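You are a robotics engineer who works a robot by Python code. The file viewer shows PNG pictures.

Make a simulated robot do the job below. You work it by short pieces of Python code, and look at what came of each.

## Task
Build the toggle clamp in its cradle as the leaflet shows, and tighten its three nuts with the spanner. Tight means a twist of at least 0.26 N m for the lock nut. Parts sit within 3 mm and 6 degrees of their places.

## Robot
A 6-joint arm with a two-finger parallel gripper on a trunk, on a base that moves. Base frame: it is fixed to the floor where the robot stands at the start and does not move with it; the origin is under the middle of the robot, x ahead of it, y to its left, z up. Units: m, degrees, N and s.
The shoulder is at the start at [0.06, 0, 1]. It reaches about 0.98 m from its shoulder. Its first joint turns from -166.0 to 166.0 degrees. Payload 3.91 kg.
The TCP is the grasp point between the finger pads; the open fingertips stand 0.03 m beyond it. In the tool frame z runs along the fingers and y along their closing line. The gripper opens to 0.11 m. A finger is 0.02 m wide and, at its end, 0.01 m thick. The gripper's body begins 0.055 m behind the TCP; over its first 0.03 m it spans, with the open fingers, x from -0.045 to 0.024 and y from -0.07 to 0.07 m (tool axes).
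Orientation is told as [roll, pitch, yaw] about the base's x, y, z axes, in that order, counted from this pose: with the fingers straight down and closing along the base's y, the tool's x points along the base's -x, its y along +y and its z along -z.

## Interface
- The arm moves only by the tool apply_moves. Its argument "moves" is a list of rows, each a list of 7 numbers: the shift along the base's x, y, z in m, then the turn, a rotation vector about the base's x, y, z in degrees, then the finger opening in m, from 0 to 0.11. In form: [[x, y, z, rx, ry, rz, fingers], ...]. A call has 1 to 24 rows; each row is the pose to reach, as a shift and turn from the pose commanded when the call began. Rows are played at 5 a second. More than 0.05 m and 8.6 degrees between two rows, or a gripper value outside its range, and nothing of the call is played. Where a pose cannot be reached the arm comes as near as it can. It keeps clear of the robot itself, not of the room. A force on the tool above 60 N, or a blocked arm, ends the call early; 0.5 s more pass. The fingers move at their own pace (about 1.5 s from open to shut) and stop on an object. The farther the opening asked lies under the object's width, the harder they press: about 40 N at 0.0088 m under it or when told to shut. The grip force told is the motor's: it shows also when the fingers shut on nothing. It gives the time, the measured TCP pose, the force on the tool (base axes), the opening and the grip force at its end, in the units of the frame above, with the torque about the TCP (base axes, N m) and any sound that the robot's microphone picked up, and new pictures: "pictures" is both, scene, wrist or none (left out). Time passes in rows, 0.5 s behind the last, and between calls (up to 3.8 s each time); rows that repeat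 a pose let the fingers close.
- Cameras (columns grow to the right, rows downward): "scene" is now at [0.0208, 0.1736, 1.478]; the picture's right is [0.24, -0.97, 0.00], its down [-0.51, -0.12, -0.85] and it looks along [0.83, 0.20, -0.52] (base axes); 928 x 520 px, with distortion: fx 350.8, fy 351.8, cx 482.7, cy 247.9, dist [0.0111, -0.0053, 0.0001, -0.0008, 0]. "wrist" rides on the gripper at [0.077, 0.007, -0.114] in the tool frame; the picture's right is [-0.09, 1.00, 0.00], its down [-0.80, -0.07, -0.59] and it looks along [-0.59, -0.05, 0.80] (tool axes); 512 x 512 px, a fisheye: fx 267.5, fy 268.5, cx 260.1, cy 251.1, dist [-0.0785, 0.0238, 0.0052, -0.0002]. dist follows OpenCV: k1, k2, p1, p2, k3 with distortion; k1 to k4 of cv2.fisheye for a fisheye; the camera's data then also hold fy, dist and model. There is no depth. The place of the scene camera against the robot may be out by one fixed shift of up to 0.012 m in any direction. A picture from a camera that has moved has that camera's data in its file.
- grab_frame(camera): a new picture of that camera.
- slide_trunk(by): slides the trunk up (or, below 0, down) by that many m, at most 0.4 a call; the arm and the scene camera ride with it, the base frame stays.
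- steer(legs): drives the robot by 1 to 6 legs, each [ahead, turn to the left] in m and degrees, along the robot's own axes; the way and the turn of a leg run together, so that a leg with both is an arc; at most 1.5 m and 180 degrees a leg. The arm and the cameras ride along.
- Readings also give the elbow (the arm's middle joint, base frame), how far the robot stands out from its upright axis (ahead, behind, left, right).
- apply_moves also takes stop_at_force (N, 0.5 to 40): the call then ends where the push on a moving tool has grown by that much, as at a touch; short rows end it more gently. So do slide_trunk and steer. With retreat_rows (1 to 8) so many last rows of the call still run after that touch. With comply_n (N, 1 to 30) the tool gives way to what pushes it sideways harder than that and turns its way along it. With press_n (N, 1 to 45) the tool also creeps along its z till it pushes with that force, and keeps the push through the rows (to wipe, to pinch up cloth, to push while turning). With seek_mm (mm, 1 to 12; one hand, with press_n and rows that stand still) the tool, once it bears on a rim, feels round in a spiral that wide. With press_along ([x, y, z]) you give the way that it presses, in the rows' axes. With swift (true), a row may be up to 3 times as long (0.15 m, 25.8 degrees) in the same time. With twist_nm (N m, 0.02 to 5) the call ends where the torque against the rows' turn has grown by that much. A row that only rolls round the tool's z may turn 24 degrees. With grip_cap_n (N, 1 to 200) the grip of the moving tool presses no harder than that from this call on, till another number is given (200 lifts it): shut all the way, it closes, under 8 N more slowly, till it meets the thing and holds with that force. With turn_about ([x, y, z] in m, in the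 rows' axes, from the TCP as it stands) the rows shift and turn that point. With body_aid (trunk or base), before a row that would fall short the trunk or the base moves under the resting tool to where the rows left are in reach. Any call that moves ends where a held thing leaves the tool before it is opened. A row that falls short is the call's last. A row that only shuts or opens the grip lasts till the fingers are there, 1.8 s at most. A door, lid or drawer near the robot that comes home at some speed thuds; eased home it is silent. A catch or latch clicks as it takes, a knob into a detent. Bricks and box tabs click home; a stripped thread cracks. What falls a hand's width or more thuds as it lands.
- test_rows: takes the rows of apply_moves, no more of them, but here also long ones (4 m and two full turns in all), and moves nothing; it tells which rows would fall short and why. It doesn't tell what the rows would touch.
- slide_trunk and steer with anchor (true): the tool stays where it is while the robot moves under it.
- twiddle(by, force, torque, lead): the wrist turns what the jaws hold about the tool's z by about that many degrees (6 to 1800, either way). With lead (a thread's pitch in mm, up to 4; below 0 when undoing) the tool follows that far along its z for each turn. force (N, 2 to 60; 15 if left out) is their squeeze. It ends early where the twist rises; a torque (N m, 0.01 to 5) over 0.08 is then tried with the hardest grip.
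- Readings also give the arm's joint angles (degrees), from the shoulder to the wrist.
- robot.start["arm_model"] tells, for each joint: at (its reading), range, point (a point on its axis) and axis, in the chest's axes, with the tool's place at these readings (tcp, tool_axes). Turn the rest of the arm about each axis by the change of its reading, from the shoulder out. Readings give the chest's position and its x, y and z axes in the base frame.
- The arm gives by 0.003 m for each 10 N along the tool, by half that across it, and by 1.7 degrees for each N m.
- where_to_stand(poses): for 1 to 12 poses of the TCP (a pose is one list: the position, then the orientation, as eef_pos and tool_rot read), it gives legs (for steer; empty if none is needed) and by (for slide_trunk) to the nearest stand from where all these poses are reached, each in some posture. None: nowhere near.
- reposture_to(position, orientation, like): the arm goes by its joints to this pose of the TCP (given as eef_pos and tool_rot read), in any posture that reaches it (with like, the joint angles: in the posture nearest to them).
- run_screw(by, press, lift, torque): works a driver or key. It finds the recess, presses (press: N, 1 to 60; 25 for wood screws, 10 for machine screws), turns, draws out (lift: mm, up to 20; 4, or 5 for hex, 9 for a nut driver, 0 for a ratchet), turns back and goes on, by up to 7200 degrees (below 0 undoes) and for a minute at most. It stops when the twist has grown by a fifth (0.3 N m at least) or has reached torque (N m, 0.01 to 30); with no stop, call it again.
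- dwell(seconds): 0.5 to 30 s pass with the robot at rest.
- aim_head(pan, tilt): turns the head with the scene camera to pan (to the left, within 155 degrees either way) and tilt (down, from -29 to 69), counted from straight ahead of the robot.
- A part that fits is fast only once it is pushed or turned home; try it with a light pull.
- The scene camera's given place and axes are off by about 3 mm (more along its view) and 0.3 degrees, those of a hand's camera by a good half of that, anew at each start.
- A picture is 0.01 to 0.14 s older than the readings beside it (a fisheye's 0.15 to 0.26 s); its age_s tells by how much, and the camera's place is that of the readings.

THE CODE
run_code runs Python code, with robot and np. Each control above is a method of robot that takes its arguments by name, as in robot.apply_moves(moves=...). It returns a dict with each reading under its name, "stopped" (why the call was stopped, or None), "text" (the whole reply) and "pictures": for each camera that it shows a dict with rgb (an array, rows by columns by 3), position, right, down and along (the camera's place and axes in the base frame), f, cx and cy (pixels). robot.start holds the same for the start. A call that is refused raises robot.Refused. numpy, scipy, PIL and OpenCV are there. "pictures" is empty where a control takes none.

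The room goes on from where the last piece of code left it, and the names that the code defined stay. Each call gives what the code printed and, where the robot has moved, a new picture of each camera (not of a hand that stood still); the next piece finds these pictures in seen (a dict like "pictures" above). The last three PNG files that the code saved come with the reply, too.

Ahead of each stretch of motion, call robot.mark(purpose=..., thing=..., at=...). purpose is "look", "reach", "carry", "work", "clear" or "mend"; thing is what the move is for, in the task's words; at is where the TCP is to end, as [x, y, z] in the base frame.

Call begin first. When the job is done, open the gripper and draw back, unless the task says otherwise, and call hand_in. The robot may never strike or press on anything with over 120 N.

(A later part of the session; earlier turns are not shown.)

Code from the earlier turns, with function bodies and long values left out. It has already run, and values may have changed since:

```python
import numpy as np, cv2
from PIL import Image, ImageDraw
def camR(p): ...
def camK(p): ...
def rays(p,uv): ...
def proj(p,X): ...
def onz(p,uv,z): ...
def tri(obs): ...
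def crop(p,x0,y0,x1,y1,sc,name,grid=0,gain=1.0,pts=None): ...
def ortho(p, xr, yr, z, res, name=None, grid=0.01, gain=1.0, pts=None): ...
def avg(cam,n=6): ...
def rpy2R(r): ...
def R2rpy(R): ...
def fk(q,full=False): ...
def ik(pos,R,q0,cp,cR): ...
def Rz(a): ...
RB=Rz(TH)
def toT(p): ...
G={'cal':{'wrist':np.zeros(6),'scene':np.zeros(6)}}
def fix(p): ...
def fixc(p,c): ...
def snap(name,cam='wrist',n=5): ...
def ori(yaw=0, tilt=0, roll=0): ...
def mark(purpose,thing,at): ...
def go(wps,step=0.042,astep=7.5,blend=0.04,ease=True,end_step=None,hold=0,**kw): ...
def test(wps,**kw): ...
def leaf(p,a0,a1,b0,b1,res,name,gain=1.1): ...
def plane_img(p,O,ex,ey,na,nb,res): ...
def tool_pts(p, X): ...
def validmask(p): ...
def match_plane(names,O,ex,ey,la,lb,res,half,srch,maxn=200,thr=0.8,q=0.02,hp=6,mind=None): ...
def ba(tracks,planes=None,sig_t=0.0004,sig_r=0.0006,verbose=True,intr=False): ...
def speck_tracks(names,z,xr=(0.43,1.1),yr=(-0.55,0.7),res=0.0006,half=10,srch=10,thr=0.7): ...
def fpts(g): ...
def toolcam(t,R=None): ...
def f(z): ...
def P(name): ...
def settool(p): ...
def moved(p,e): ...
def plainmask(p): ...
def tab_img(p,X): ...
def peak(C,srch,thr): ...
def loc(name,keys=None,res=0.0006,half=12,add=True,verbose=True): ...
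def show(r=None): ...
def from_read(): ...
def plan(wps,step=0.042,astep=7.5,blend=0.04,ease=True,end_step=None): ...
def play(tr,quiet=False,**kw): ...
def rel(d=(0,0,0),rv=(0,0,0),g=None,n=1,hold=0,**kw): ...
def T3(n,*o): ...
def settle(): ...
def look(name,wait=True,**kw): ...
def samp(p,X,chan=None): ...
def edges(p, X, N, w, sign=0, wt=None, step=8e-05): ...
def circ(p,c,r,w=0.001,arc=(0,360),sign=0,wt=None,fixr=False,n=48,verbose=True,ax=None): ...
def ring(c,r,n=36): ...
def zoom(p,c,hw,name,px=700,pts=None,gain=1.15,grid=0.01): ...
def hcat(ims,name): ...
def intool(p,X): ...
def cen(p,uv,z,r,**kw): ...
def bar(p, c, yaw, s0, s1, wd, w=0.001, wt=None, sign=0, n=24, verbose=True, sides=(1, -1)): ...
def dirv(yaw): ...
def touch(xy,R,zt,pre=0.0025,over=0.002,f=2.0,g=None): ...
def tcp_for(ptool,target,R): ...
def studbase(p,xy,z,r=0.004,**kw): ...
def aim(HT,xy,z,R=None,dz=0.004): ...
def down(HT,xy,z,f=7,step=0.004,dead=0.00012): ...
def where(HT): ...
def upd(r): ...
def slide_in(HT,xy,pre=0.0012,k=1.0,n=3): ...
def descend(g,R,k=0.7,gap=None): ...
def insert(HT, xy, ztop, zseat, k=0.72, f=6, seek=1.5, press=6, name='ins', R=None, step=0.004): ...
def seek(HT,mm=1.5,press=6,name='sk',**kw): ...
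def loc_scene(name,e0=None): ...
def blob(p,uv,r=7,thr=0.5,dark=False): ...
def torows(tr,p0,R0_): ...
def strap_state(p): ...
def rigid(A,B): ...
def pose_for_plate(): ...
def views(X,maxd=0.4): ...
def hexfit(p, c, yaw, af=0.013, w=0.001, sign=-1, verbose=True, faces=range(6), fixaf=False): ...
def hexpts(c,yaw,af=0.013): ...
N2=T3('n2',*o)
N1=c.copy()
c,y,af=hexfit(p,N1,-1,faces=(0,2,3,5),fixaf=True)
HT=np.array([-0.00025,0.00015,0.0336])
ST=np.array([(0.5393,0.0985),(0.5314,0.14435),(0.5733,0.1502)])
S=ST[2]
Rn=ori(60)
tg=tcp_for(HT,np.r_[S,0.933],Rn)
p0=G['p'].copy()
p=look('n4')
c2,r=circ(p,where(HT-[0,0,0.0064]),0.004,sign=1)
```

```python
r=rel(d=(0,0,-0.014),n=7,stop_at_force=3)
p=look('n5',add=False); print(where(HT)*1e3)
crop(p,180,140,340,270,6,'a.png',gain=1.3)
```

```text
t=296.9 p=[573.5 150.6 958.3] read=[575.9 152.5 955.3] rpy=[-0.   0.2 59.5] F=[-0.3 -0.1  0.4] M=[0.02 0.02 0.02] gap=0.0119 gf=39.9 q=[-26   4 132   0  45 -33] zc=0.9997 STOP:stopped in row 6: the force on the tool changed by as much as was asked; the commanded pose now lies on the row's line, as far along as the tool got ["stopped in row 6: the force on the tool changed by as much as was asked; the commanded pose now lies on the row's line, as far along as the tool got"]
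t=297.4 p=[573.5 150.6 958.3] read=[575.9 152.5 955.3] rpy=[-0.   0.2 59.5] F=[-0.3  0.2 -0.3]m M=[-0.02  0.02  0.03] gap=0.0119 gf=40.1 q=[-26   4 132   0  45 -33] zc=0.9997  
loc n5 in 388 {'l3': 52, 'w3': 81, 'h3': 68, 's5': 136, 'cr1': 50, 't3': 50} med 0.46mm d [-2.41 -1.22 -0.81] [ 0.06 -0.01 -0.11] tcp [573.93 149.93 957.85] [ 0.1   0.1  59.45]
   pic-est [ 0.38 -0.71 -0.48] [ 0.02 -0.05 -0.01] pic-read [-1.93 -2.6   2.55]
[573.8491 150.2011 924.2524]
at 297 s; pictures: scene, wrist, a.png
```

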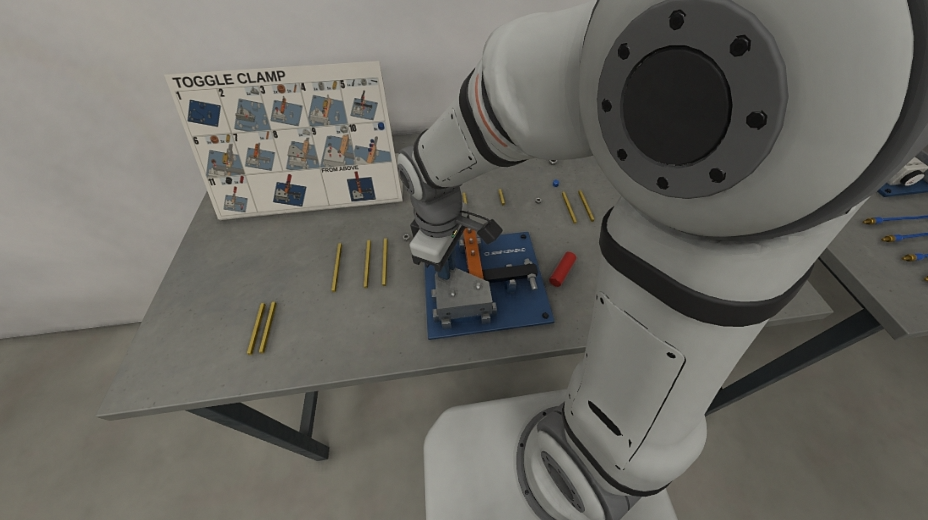

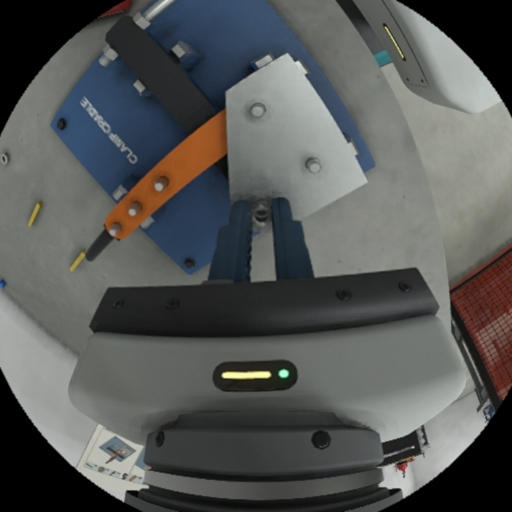

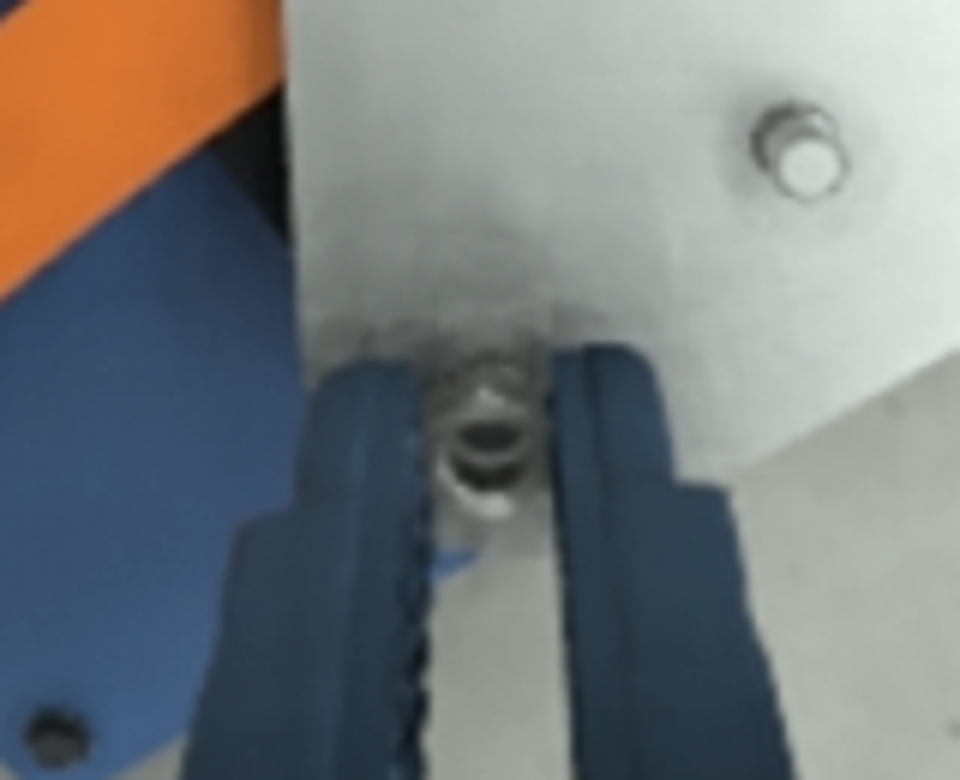

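```python
def roll(deg,step=20,dz=0.,g=None,pre=0,quiet=False,**kw):
    # deg>0: clockwise seen from behind the tool
    n=int(np.ceil(abs(deg)/step)); ax=G['mR'][:,2]; g=G['g'] if g is None else g
    rows=[[0,0,0,0,0,0,g]]*pre+[[float(x) for x in np.r_[RB@ax*dz*i/n,RB@ax*deg*i/n,g]] for i in range(1,n+1)]
    R0_=G['mR'].copy(); offR=G['offR']
    r=upd(robot.apply_moves(moves=rows,**kw)); G['g']=g; from_read()
    if not quiet: show(r)
    return r
mark('work','nut',G['p']-[0,0,0.007])
r=roll(180,step=15,pre=2,press_n=3,twist_nm=0.2)
p=look('n6',add=False); print(where(HT)*1e3)
crop(p,180,140,340,270,6,'a.png',gain=1.3)
```

```text
t=301.1 p=[572.3 149.2 954.4] read=[574.3 151.8 951.8] rpy=[  -0.1   -0.3 -120.2] F=[-0.4 -3.   3. ] M=[0.02 0.02 0.08] gap=0.0120 gf=39.7 q=[-26   4 132   0  44 146] zc=0.9998  
t=301.6 p=[572.3 149.2 954.4] read=[574.3 151.9 951.8] rpy=[  -0.1   -0.3 -120.2] F=[-0.7 -3.2  2.8]m M=[-0.04  0.01  0.04] gap=0.0120 gf=39.2 q=[-26   4 132   0  44 146] zc=0.9998  
loc n6 in 528 {'cr1': 109, 'w3': 139, 'h3': 49, 'a3': 133, 'b4': 168, 's5': 28} med 0.44mm d [-0.87 -4.43 -1.24] [ 0.22  0.07 -0.12] tcp [573.98 150.21 954.66] [  -0.12   -0.36 -120.3 ]
   pic-est [1.65 1.04 0.31] [-0.17  0.02 -0.06] pic-read [-0.31 -1.66  2.86]
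[573.8153 149.7717 921.0595]
at 302 s; pictures: scene, wrist, a.png
```

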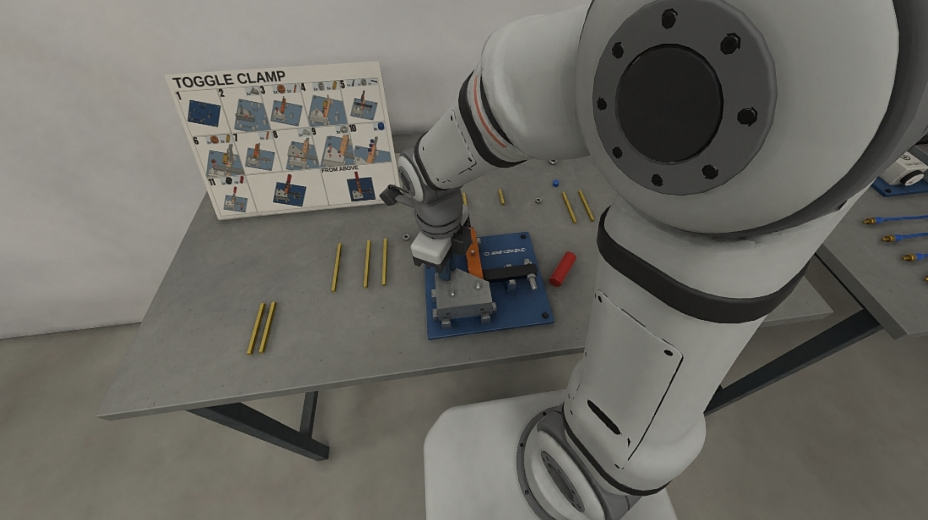

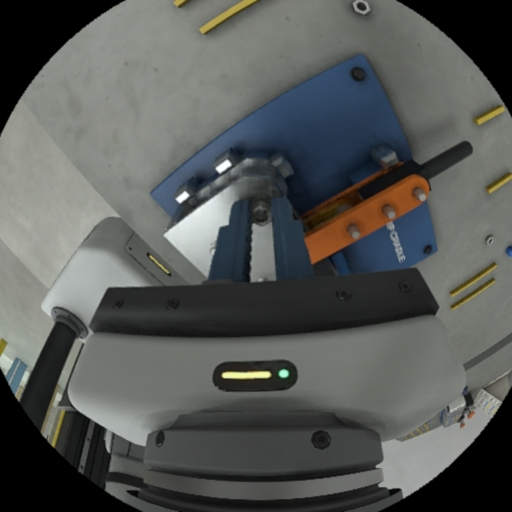

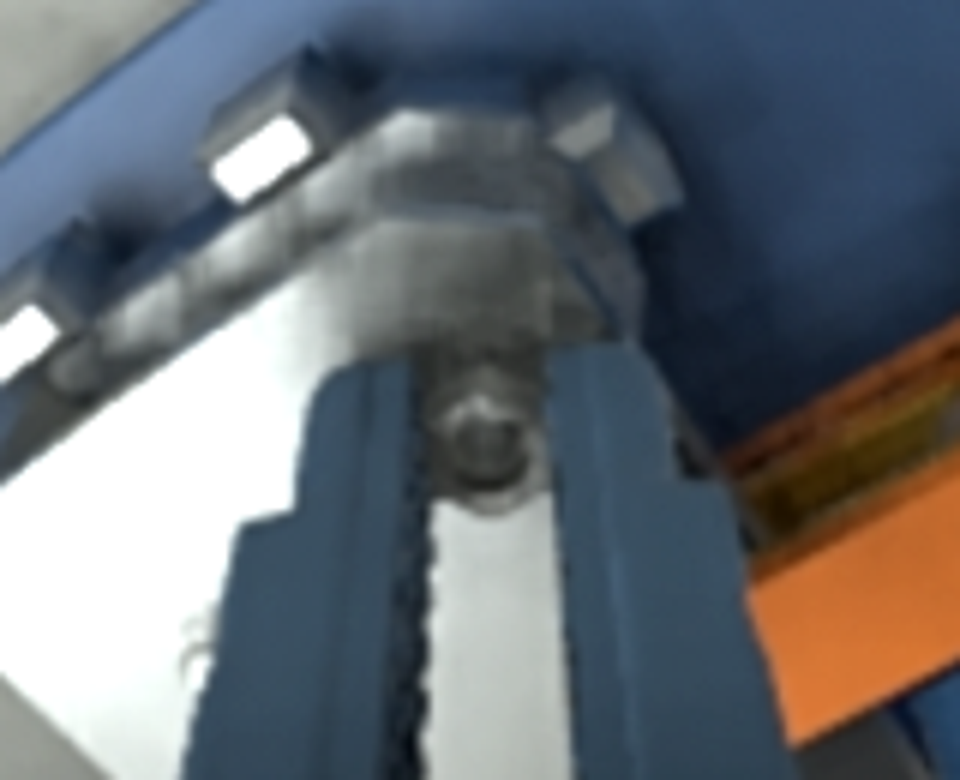

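```python
r=upd(robot.twiddle(by=1400,force=15,lead=1.25)); G['g']=G['gap']; from_read(); show()
print(r['text'])
p=look('n7',add=False); print(where(HT)*1e3)
crop(p,180,140,340,270,6,'a.png',gain=1.3)
```

```text
t=364.6 p=[573.4 149.7 951.1] read=[573.7 151.3 948.2] rpy=[  -0.5   -0.3 -121.4] F=[-0.5  0.4  0.2]m M=[ 0.   -0.03 -0.01] gap=0.0207 gf=0.1 q=[-26   4 132   0  44 147] zc=0.9997  ['fingers rolled: 1080.0', 'strokes: 7']
t: 364.6
eef_pos: [0.5033, 0.3142, 0.9482]
tool_rot: [-0.5, -0.3, -104.2]
force: [0.2, -0.6, -0.1]
mean force: [-0.55, 0.23, 0.18]
torque: [0.01, -0.03, -0.01]
finger_gap: 0.0207
finger_force: 0.1
joint angles: [-25.8, 4.5, 0.0, 132.0, 0.3, 44.0, 146.8]
elbow: [0.2998, 0.1228, 1.3941]
trunk travel left (down, up): [-0.425, 0.185]
robot x, y, heading: [0.1917, 0.0582, 17.3]
stands out: [0.446, 0.26, 0.263, 0.263]
chest position: [0.191, 0.058, 0.9997]
chest axes: [[0.9562, 0.2929, 0.0], [-0.2929, 0.9562, 0.0], [0.0, 0.0, 1.0]]
head pan, tilt: [-8.0, 52.0]
fingers rolled: 1080.0
strokes: 7
t=365.1 p=[573.4 149.7 951.1] read=[573.7 151.3 948.2] rpy=[  -0.5   -0.3 -121.4] F=[ 0.  -0.1 -0.2]m M=[-0.02 -0.04  0.01] gap=0.0207 gf=0.2 q=[-26   4 132   0  44 147] zc=0.9997  
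loc n7 in 547 {'cr1': 119, 'w3': 135, 'c0': 82, 'a3': 141, 'b4': 182, 's5': 14} med 0.43mm d [-2.13 -3.03 -0.7 ] [ 0.15  0.11 -0.15] tcp [573.68 150.15 950.66] [  -0.52   -0.36 -121.43]
   pic-est [ 0.29  0.49 -0.4 ] [-0.   -0.    0.08] pic-read [-0.03 -1.17  2.46]
[573.3053 149.8386 917.0583]
at 365 s; pictures: scene, wrist, a.png
```

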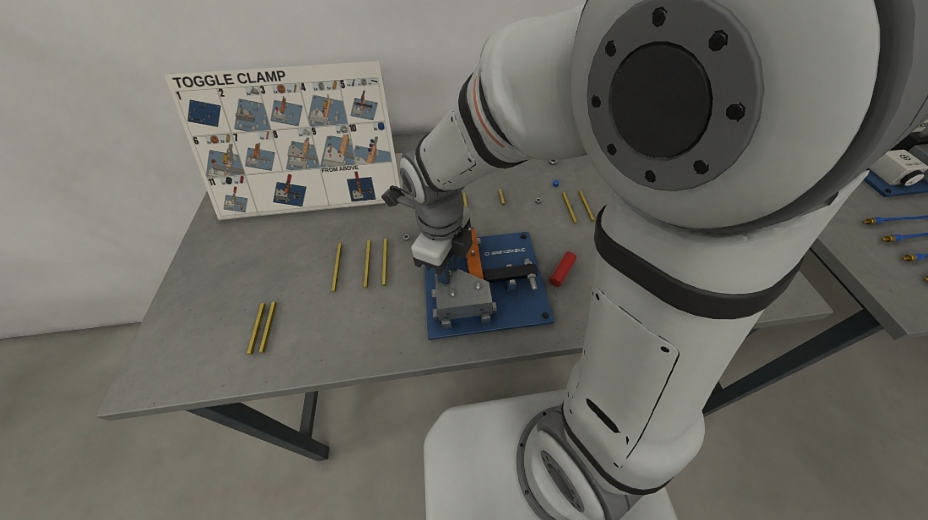

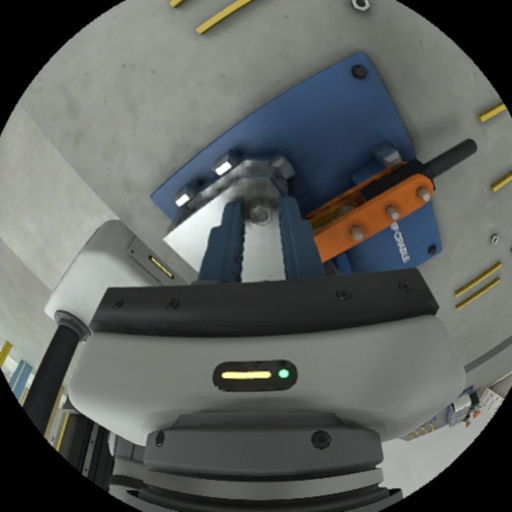

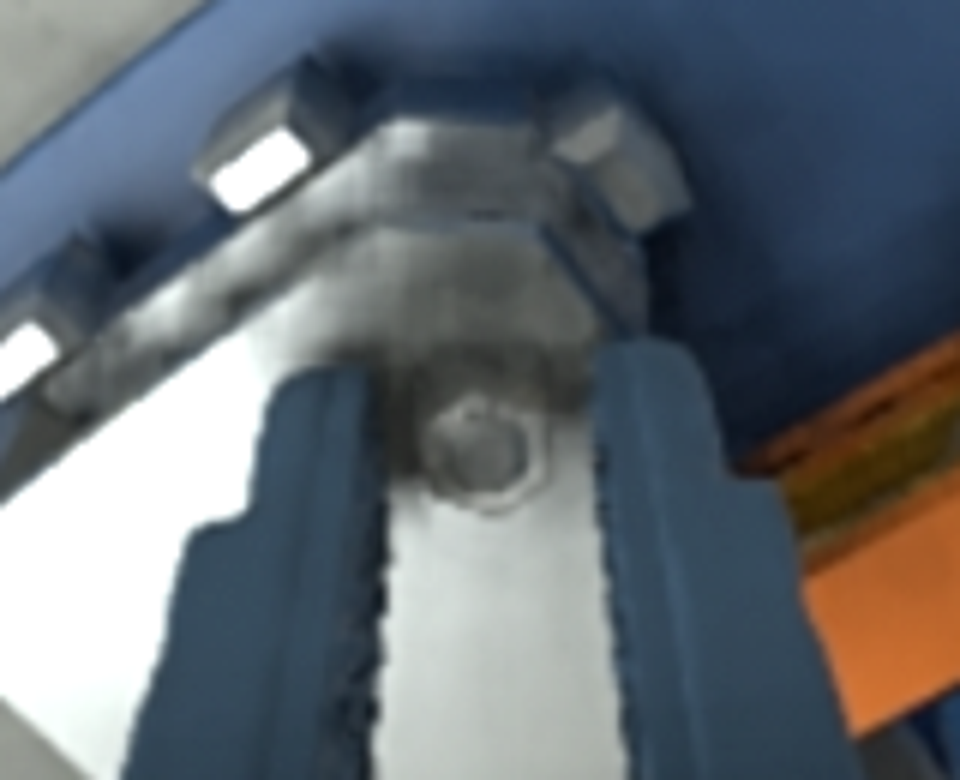

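```python
p=P('n7')
zs=0.9256
zoom(p,(0.5735,0.150,0.9235),0.016,'a.png',gain=1.6,grid=0.005,px=800)
a=Image.open('a.png').copy()
b=zoom(P('n6'),(0.5735,0.150,0.9275),0.016,None,gain=1.6,grid=0.005,px=800)
hcat([a,b],'a.png')
c,y,af=hexfit(p,(0.5735,0.150,0.9235),-121,sign=0,fixaf=True)
print(intool(p,c)*1e3)
circ(p,(0.5735,0.150,0.9256),0.003,w=0.0008)
```

```text
hex [573.06 149.63 923.5 ] yaw -118.7 af 13.00 n 47 res 0.10
[-0.5939 -0.0133 27.1616]
circ [573.85 149.77 925.6 ] d 6.68 n 39 res 0.11
at 365 s; pictures: a.png
```

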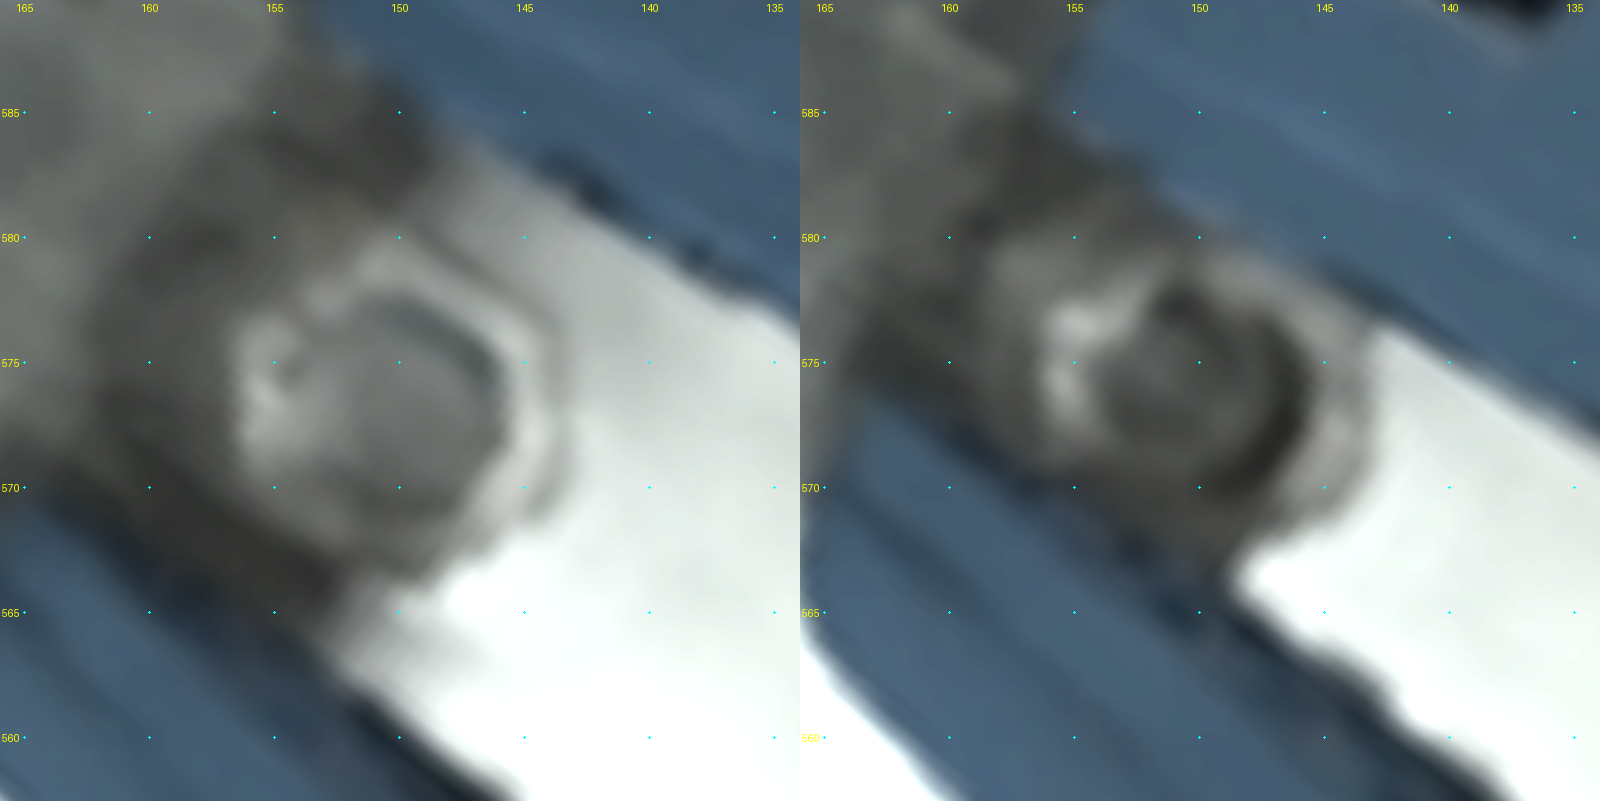

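```python
roll(-180,step=23)
r=upd(robot.twiddle(by=540,force=15,lead=1.25)); G['g']=G['gap']; from_read(); show()
p=look('n8',add=False); print(where(HT)*1e3)
zoom(p,(0.5735,0.150,0.9235),0.016,'a.png',gain=1.5,grid=0.005,px=800)
```

```text
t=367.2 p=[573.5 149.9 950.9] read=[573.5 151.1 948.4] rpy=[ 0.5  0.2 59. ] F=[-0.2  0.4  1.1] M=[0.03 0.   0.  ] gap=0.0207 gf=0.0 q=[-26   4 132   0  44 -34] zc=0.9997  
t=413.8 p=[574.4 150.4 948.3] read=[574.4 151.5 945.8] rpy=[ 0.4  0.1 78.1] F=[0.3 0.  0.3]m M=[ 0.01 -0.    0.  ] gap=0.0209 gf=0.1 q=[-26   5 132   0  44 -53] zc=0.9997 STOP:it turns too hard, or the strokes slip, at about 0.49 N m ['fingers rolled: 399.0', 'strokes: 7', 'stopped: it turns too hard, or the strokes slip, at about 0.49 N m']
t=414.3 p=[574.4 150.4 948.3] read=[574.4 151.5 945.8] rpy=[ 0.4  0.1 78.1] F=[0.1 0.1 0. ]m M=[-0.01 -0.04 -0.01] gap=0.0209 gf=0.1 q=[-26   5 132   0  44 -53] zc=0.9997  
loc n8 in 248 {'l3': 38, 'w3': 47, 's5': 146, 'cr1': 12, 't3': 17, 'h3': 19} med 0.52mm d [-0.6  -1.6  -1.16] [ 0.01  0.1  -0.1 ] tcp [573.96 149.01 948.96] [ 0.54  0.03 78.21]
   pic-est [-0.41 -1.35  0.7 ] [0.14 0.07 0.14] pic-read [-0.43 -2.52  3.16]
[573.5525 149.3302 915.3581]
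at 414 s; pictures: scene, wrist, a.png
```

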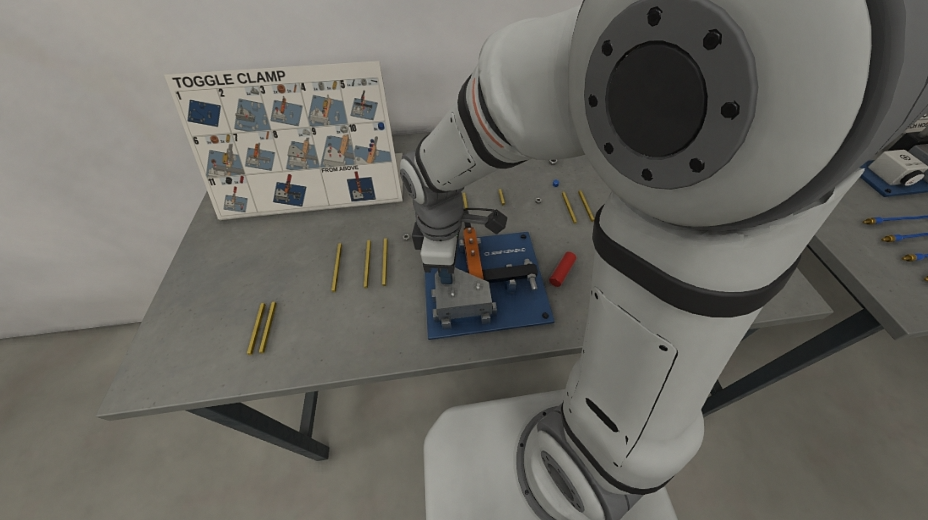

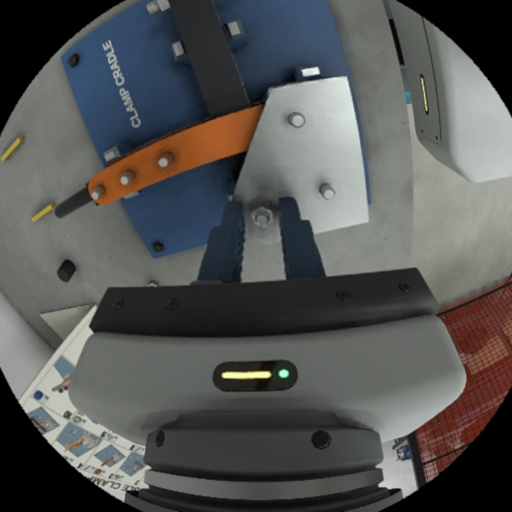

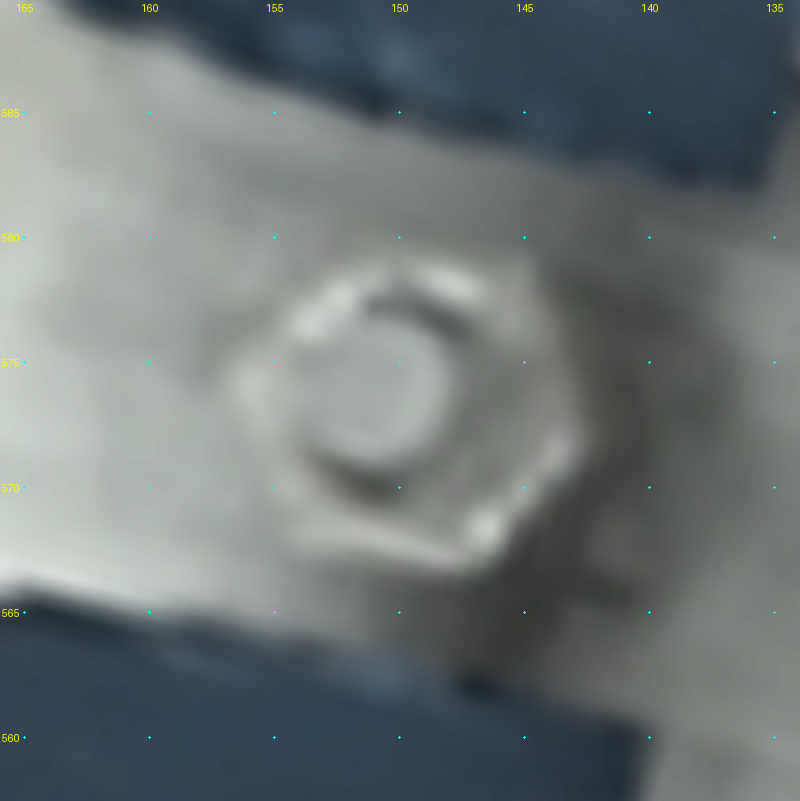

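```python
p=P('n8')
c,y,af=hexfit(p,(0.5733,0.1497,0.9235),87,sign=0,fixaf=True); circ(p,(0.5735,0.150,0.9256),0.003,w=0.0008)
mark('mend','nut',G['p']+[0,0,0.001])
yaw=R2rpy(G['R'])[2]
roll(-(y-yaw),step=10,dz=-0.001,quiet=True)
rel(g=0.0,grip_cap_n=200)
roll(-4,step=2); settle(); show()
roll(-26,step=5); settle(); show()
```

```text
hex [573.56 149.57 923.5 ] yaw 80.7 af 13.00 n 41 res 0.11
circ [573.73 149.95 925.6 ] d 6.00 n 42 res 0.08
t=415.5 p=[574.4 149.5 950.4] read=[574.9 152.1 947.1] rpy=[ 0.5  0.  80.4] F=[-0.3 -0.2  0.3]m M=[-0.01  0.03 -0.08] gap=0.0121 gf=40.3 q=[-26   5 132   0  44 -55] zc=0.9998  
t=416.2 p=[574.3 149.6 950.5] read=[574.7 152.2 947.3] rpy=[ 0.4  0.  83.8] F=[ 0.5  2.5 -0.6] M=[ 0.03  0.01 -0.27] gap=0.0121 gf=40.1 q=[-26   4 132   0  44 -58] zc=0.9997  
t=416.7 p=[574.3 149.6 950.5] read=[574.8 152.1 947.2] rpy=[ 0.5 -0.1 84.2] F=[-0.   2.8  0. ]m M=[ 0.02  0.07 -0.16] gap=0.0121 gf=40.4 q=[-26   5 132   0  44 -59] zc=0.9998  
t=418.7 p=[574.4 149.7 950.4] read=[574.8 152.2 947.2] rpy=[  0.4  -0.2 110.2] F=[-2.3 -0.9 -3.1] M=[ 0.01  0.02 -0.1 ] gap=0.0121 gf=40.0 q=[-26   5 132   0  44 -85] zc=0.9997  
t=419.2 p=[574.4 149.7 950.4] read=[575.  152.3 947.2] rpy=[  0.6  -0.1 110.3] F=[-2.8  0.2 -3.2]m M=[ 0.    0.11 -0.08] gap=0.0121 gf=40.1 q=[-26   5 132   0  44 -85] zc=0.9997
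at 419 s; pictures: scene, wrist
```

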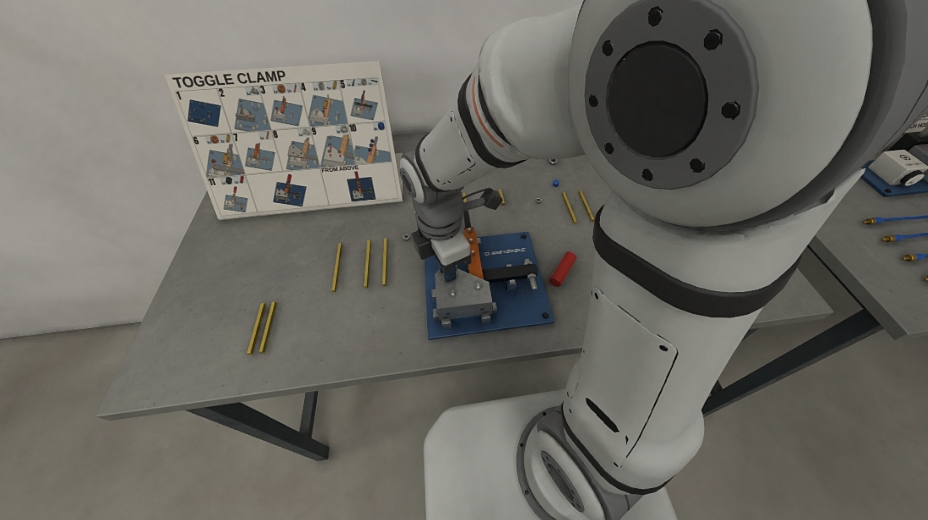

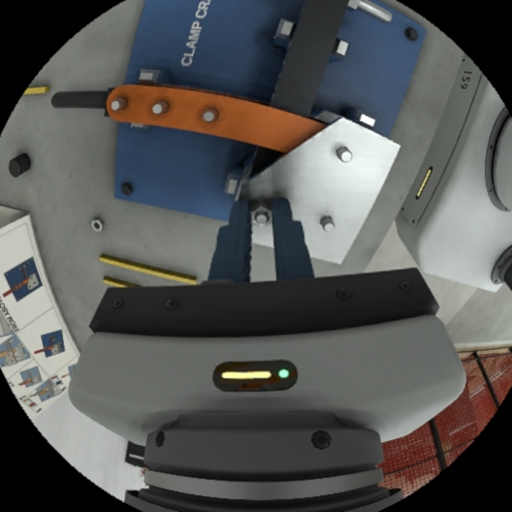

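```python
NUTYAW={2:R2rpy(G['R'])[2]}
mark('clear','nut',G['p']+[0,0,0.025])
rel(g=0.024,quiet=True)
mark('reach','nut',(N2[0],N2[1],0.884))
p0=G['p'].copy(); yn=74.5
go([(p0+[0,0,0.025],None,0.024),((0.69,0.215,0.975),ori(yn+5),0.028),((N2[0],N2[1],0.94),ori(yn)),((N2[0],N2[1],0.903),None)],blend=0.03,step=0.035)
p=look('n9')
c,y,af=hexfit(p,N2,yn)
zoom(p,N2,0.02,'a.png',pts=hexpts(c,y),grid=0.005)
```

```text
t=423.1 p=[728.1 233.8 903. ] read=[727.8 236.7 898.6] rpy=[-0.2  0.4 74.9] F=[0.5 0.2 1. ] M=[0.01 0.02 0.03] gap=0.0282 gf=0.0 q=[-27  29 104  -1  47 -48] zc=0.9998  
t=423.6 p=[728.1 233.8 903. ] read=[727.5 236.7 898.4] rpy=[-0.3  0.4 74.9] F=[-0.  -0.  -0.2]m M=[ 0.   -0.03 -0.02] gap=0.0282 gf=0.2 q=[-27  29 104  -1  47 -48] zc=0.9997  
loc n9 in 341 {'cr1': 77, 'c0': 63, 'c3': 112, 'a3': 39, 's5': 79, 'b4': 37} med 0.52mm d [-1.71 -1.07 -0.87] [ 0.08  0.1  -0.23] tcp [725.95 232.95 902.4 ] [-0.23  0.29 74.83]
   pic-est [-2.17 -0.86 -0.6 ] [-0.34 -0.15  0.33] pic-read [-1.56 -3.7   4.  ]
hex [728.29 233.78 857.35] yaw 74.4 af 13.11 n 54 res 0.09
at 424 s; pictures: scene, wrist, a.png
```

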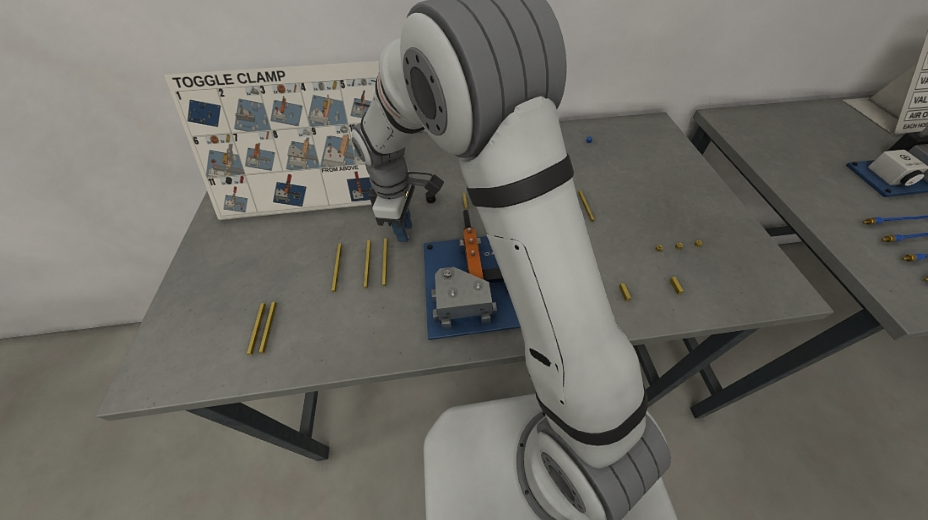

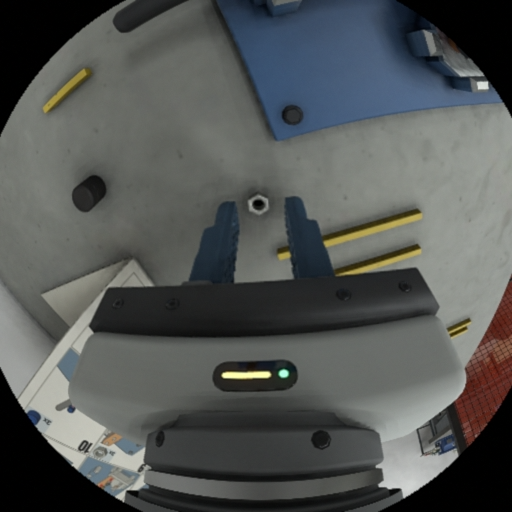

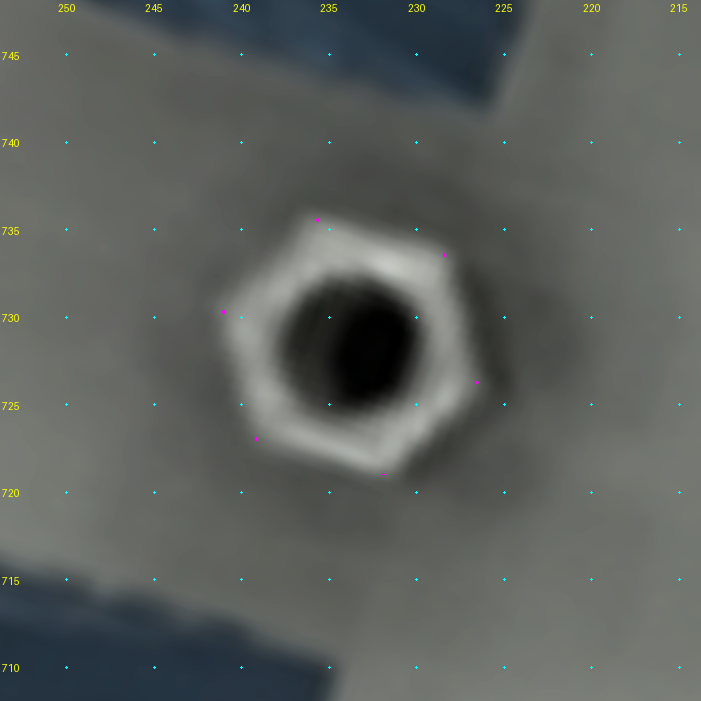

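```python
def grab_nut(c,y,nm):
    N=np.array([c[0],c[1],0.8574])
    descend((N[0],N[1],0.8842),ori(y),k=0.7,gap=0.022)
    p=look(nm+'a',add=False); c,_,_=hexfit(p,N,y); t=intool(p,c); print(t*1e3)
    e=(c-tool_pts(p,[0,0,t[2]]))*[1,1,0]
    if np.linalg.norm(e)>0.0005: rel(d=e,g=0.018,quiet=True)
    rel(g=0.0)
    p=look(nm+'b',add=False)
    c,_,_=hexfit(p,N,y,faces=(0,2,3,5),fixaf=True); c2,r=circ(p,N,0.004,sign=1); t=intool(p,(c+c2)/2); print(intool(p,c)*1e3,intool(p,c2)*1e3)
    return t+[0,0,0.0064]
HT=grab_nut(c,y,'n10'); print(HT*1e3)
```

```text
t=424.9 p=[727.6 233.5 884.2] read=[731.2 236.8 881.8] rpy=[-0.1 -0.1 74.4] F=[-0.2 -0.  -0.1] M=[ 0.01 -0.01  0.01] gap=0.0222 gf=0.0 q=[-27  31 104   0  45 -48] zc=0.9997  
t=425.4 p=[727.6 233.5 884.2] read=[731.2 236.7 881.9] rpy=[-0.1 -0.1 74.4] F=[0.3 0.1 0.5]m M=[-0.01 -0.02  0.03] gap=0.0222 gf=0.0 q=[-27  31 104   0  45 -48] zc=0.9997  
loc n10a in 488 {'c0': 63, 'c3': 81, 'n9': 380, 'cr1': 55, 'b4': 11, 's5': 6} med 0.34mm d [-2.23 -1.15  0.88] [ 0.02 -0.07 -0.19] tcp [727.9  233.67 884.91] [-0.12 -0.15 74.33]
   pic-est [0.31 0.14 0.71] [ 0.11 -0.16 -0.11] pic-read [-3.29 -2.99  3.01]
hex [728.16 233.8  857.4 ] yaw 73.6 af 13.10 n 50 res 0.07
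[-0.1255 -0.1596 27.5098]
t=426.2 p=[727.9 233.7 884.9] read=[731.3 236.7 881.7] rpy=[-0.1 -0.1 74.4] F=[0.4 0.  0.1]m M=[ 0.   -0.05 -0.01] gap=0.0123 gf=40.6 q=[-27  31 104   0  45 -48] zc=0.9997  
t=426.7 p=[727.9 233.7 884.9] read=[731.3 236.7 881.7] rpy=[-0.1 -0.1 74.4] F=[0.2 0.3 0.1]m M=[0.02 0.02 0.01] gap=0.0123 gf=39.6 q=[-27  31 104   0  45 -48] zc=0.9997  
loc n10b in 495 {'c0': 70, 'c3': 90, 'n9': 389, 'cr1': 52, 'b4': 9, 's5': 4} med 0.34mm d [-2.29 -1.06  0.89] [ 0.02 -0.08 -0.19] tcp [728.04 233.7  884.72] [-0.12 -0.15 74.33]
   pic-est [ 0.14  0.03 -0.19] [ 0.  0. -0.] pic-read [-3.27 -3.03  3.02]
hex [727.75 233.95 857.4 ] yaw 73.6 af 13.00 n 36 res 0.06
circ [728.04 234.06 857.4 ] d 8.11 n 48 res 0.06
[-0.0844  0.3943 27.3149] [-0.2754  0.1466 27.3159]
[-0.1799  0.2705 33.7154]
at 427 s; pictures: scene, wrist
```

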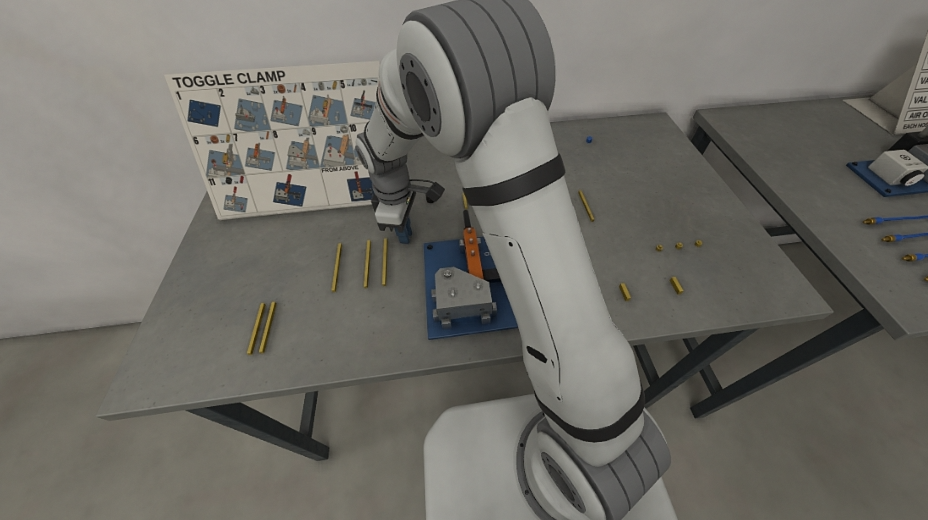

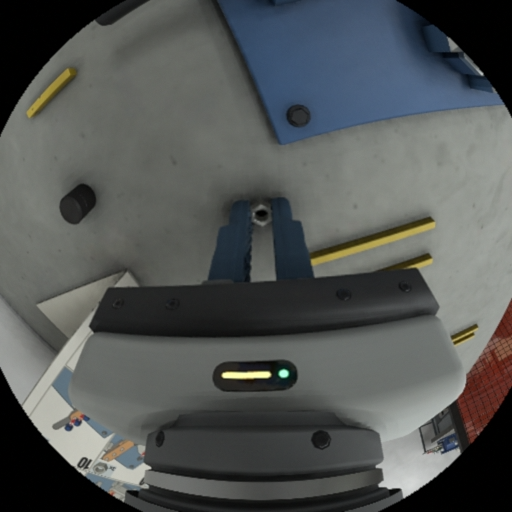

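```python
S=ST[1]; Rn=ori(168)
tg=tcp_for(HT,np.r_[S,0.933],Rn)
mark('carry','nut',tcp_for(HT,np.r_[S,0.923],Rn))
p0=G['p'].copy()
go([((p0[0]-0.005,p0[1]-0.003,0.94),ori(85)),((0.65,0.2,0.995),ori(115)),(tg+[0.004,0.002,0.022],Rn),(tg,None)],blend=0.025,step=0.04,astep=8.2,end_step=0.005)
p=look('n11')
print(where(HT)*1e3)
for s in (ST[0],ST[2]): circ(p,np.r_[s,0.9256],0.0029,w=0.0008)
crop(p,130,60,390,260,4,'a.png',gain=1.15,pts=proj(p,np.vstack([ring(np.r_[s,0.9256],0.0029,12) for s in ST])))
```

```text
t=430.5 p=[531.6 144.6 966.7] read=[533.9 147.5 964.7] rpy=[  0.3  -0.1 168.1] F=[ 0.  -0.6 -0.4] M=[0.02 0.03 0.  ] gap=0.0123 gf=40.0 q=[ -29   -2  137    0   46 -139] zc=0.9998  
t=431.0 p=[531.6 144.6 966.7] read=[534.  147.5 964.7] rpy=[  0.3  -0.1 168.1] F=[0.2 0.  0.3]m M=[ 0.01 -0.   -0.01] gap=0.0123 gf=40.1 q=[ -29   -2  137    0   46 -139] zc=0.9997  
loc n11 in 481 {'c0': 41, 'h3': 224, 'cr1': 199, 's5': 55, 'a3': 16, 'b4': 1} med 0.41mm d [-3.17 -3.25 -1.  ] [ 0.16 -0.13 -0.06] tcp [532.81 145.66 966.58] [  0.18  -0.08 168.03]
   pic-est [ 1.18  1.08 -0.14] [-0.16  0.11  0.03] pic-read [-1.19 -1.83  1.88]
[532.5111 145.3365 932.8661]
circ [539.53  98.38 925.6 ] d 5.43 n 48 res 0.07
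circ [574.23 150.06 925.6 ] d 7.60 n 44 res 0.11
at 431 s; pictures: scene, wrist, a.png
```

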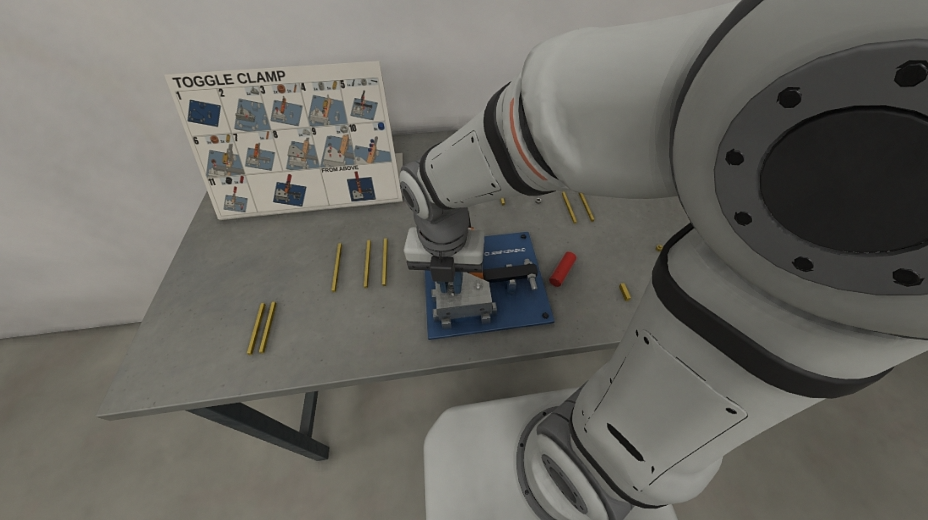

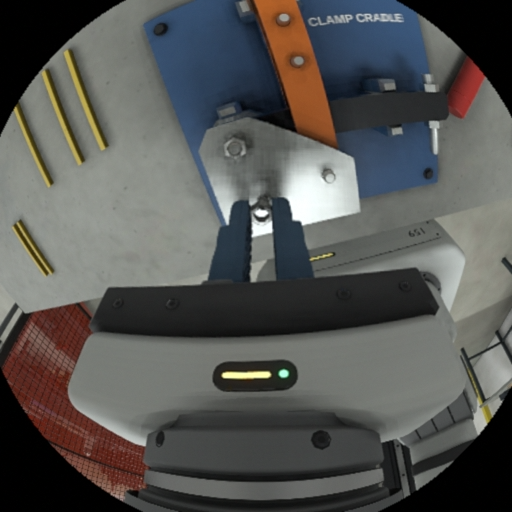

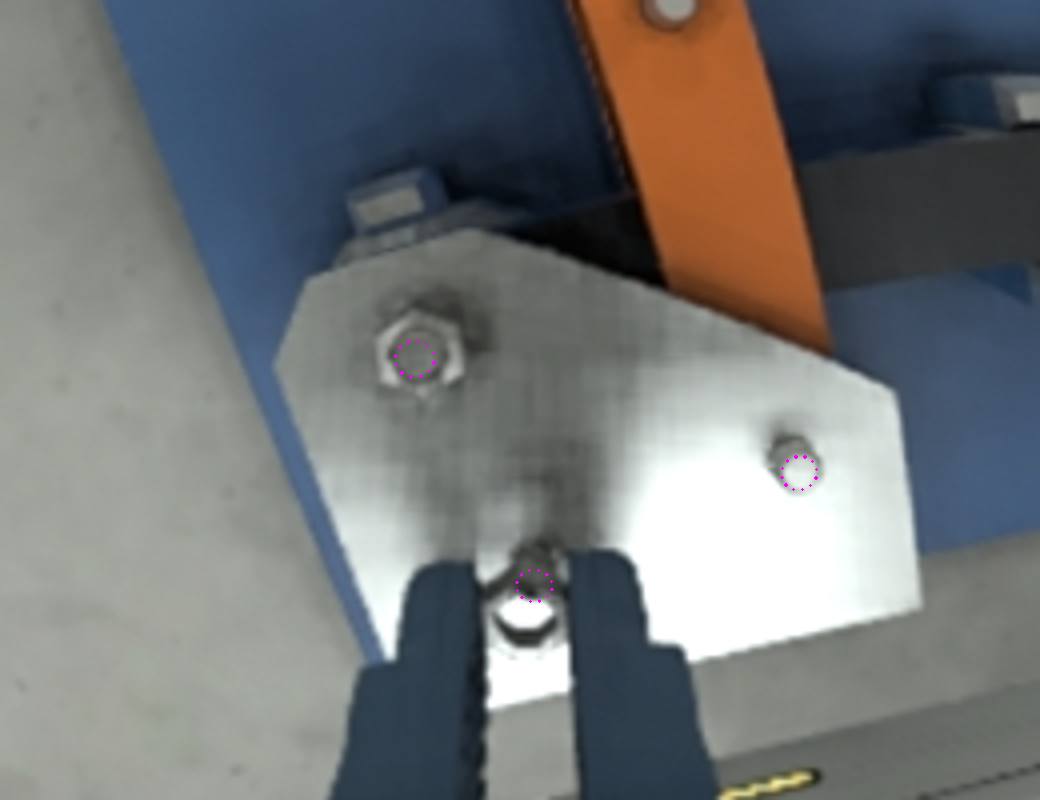

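```python
S=np.array([0.5316,0.14425])
h=insert(HT,S,0.9256,0.9215,k=0.8,f=4,name='n12',R=Rn,step=0.003)
```

```text
corr [-0.78 -0.95]
t=432.7 p=[531.6 144.4 954.6] read=[532.8 146.2 952.7] rpy=[  0.1  -0.3 168.1] F=[-3.3  0.7  0.4] M=[0.03 0.06 0.02] gap=0.0123 gf=39.7 q=[ -28   -1  138    0   44 -140] zc=0.9997 STOP:stopped in row 5: the force on the tool changed by as much as was asked; the commanded pose now lies on the row's line, as far along as the tool got ["stopped in row 5: the force on the tool changed by as much as was asked; the commanded pose now lies on the row's line, as far along as the tool got"]
t=433.2 p=[531.6 144.4 954.6] read=[532.8 146.2 952.7] rpy=[  0.1  -0.3 168. ] F=[-2.4  0.8  1.1]m M=[ 0.04  0.05 -0.01] gap=0.0123 gf=39.5 q=[ -28   -1  138    0   44 -140] zc=0.9997  
loc n12 in 483 {'cr1': 197, 'h3': 232, 'c0': 46, 's5': 54, 'a3': 19, 'b4': 5} med 0.42mm d [-3.18 -2.66  0.02] [ 0.16 -0.12 -0.1 ] tcp [531.98 143.99 956.29] [  0.04  -0.28 167.91]
   pic-est [ 0.4  -0.38  1.71] [-0.06  0.02 -0.12] pic-read [-0.78 -2.21  3.59]
at [531.58 143.77 922.57]
at 433 s; pictures: scene, wrist
```

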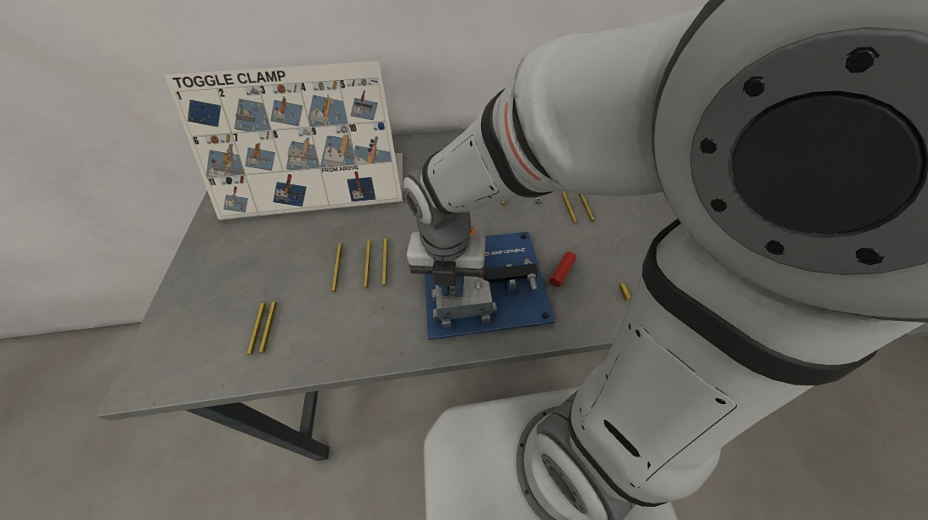

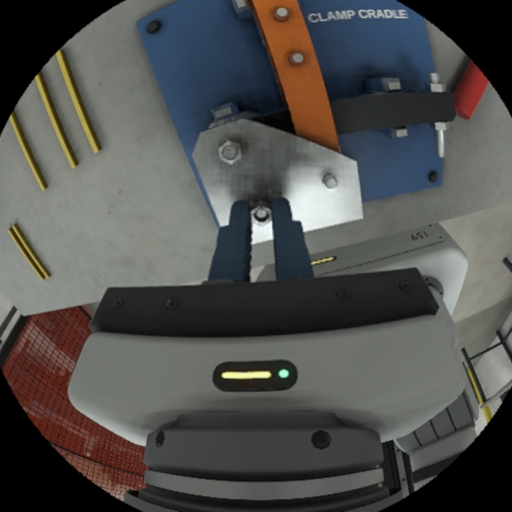

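```python
mark('work','nut',G['p']-[0,0,0.0055])
r=roll(300,step=20,pre=2,press_n=3,twist_nm=0.25)
p=look('n13',add=False); print(where(HT)*1e3)
crop(p,180,140,340,270,6,'a.png',gain=1.2)
```

```text
t=437.1 p=[531.6 143.9 955.7] read=[532.4 146.1 952.1] rpy=[  -0.4   -0.1 -132.4] F=[-2.2 -1.7  1.4] M=[-0.03  0.05  0.09] gap=0.0124 gf=40.4 q=[-28  -1 138   0  44 160] zc=0.9997  
t=437.6 p=[531.6 143.9 955.7] read=[532.5 146.2 952.1] rpy=[  -0.4   -0.1 -132.4] F=[-1.9 -2.4  1.5]m M=[-0.03  0.08  0.04] gap=0.0123 gf=40.1 q=[-28  -1 138   1  44 160] zc=0.9997  
loc n13 in 431 {'cr1': 124, 'w3': 154, 'b4': 118, 'h3': 42, 'a3': 56, 's5': 29} med 0.44mm d [-1.1  -3.23 -0.04] [ 0.17 -0.01 -0.15] tcp [532.24 144.25 955.37] [  -0.54   -0.02 -132.44]
   pic-est [ 0.61  0.37 -0.32] [0.1  0.08 0.05] pic-read [-0.3  -1.91  3.27]
[532.0767 144.1439 921.6532]
at 438 s; pictures: scene, wrist, a.png
```

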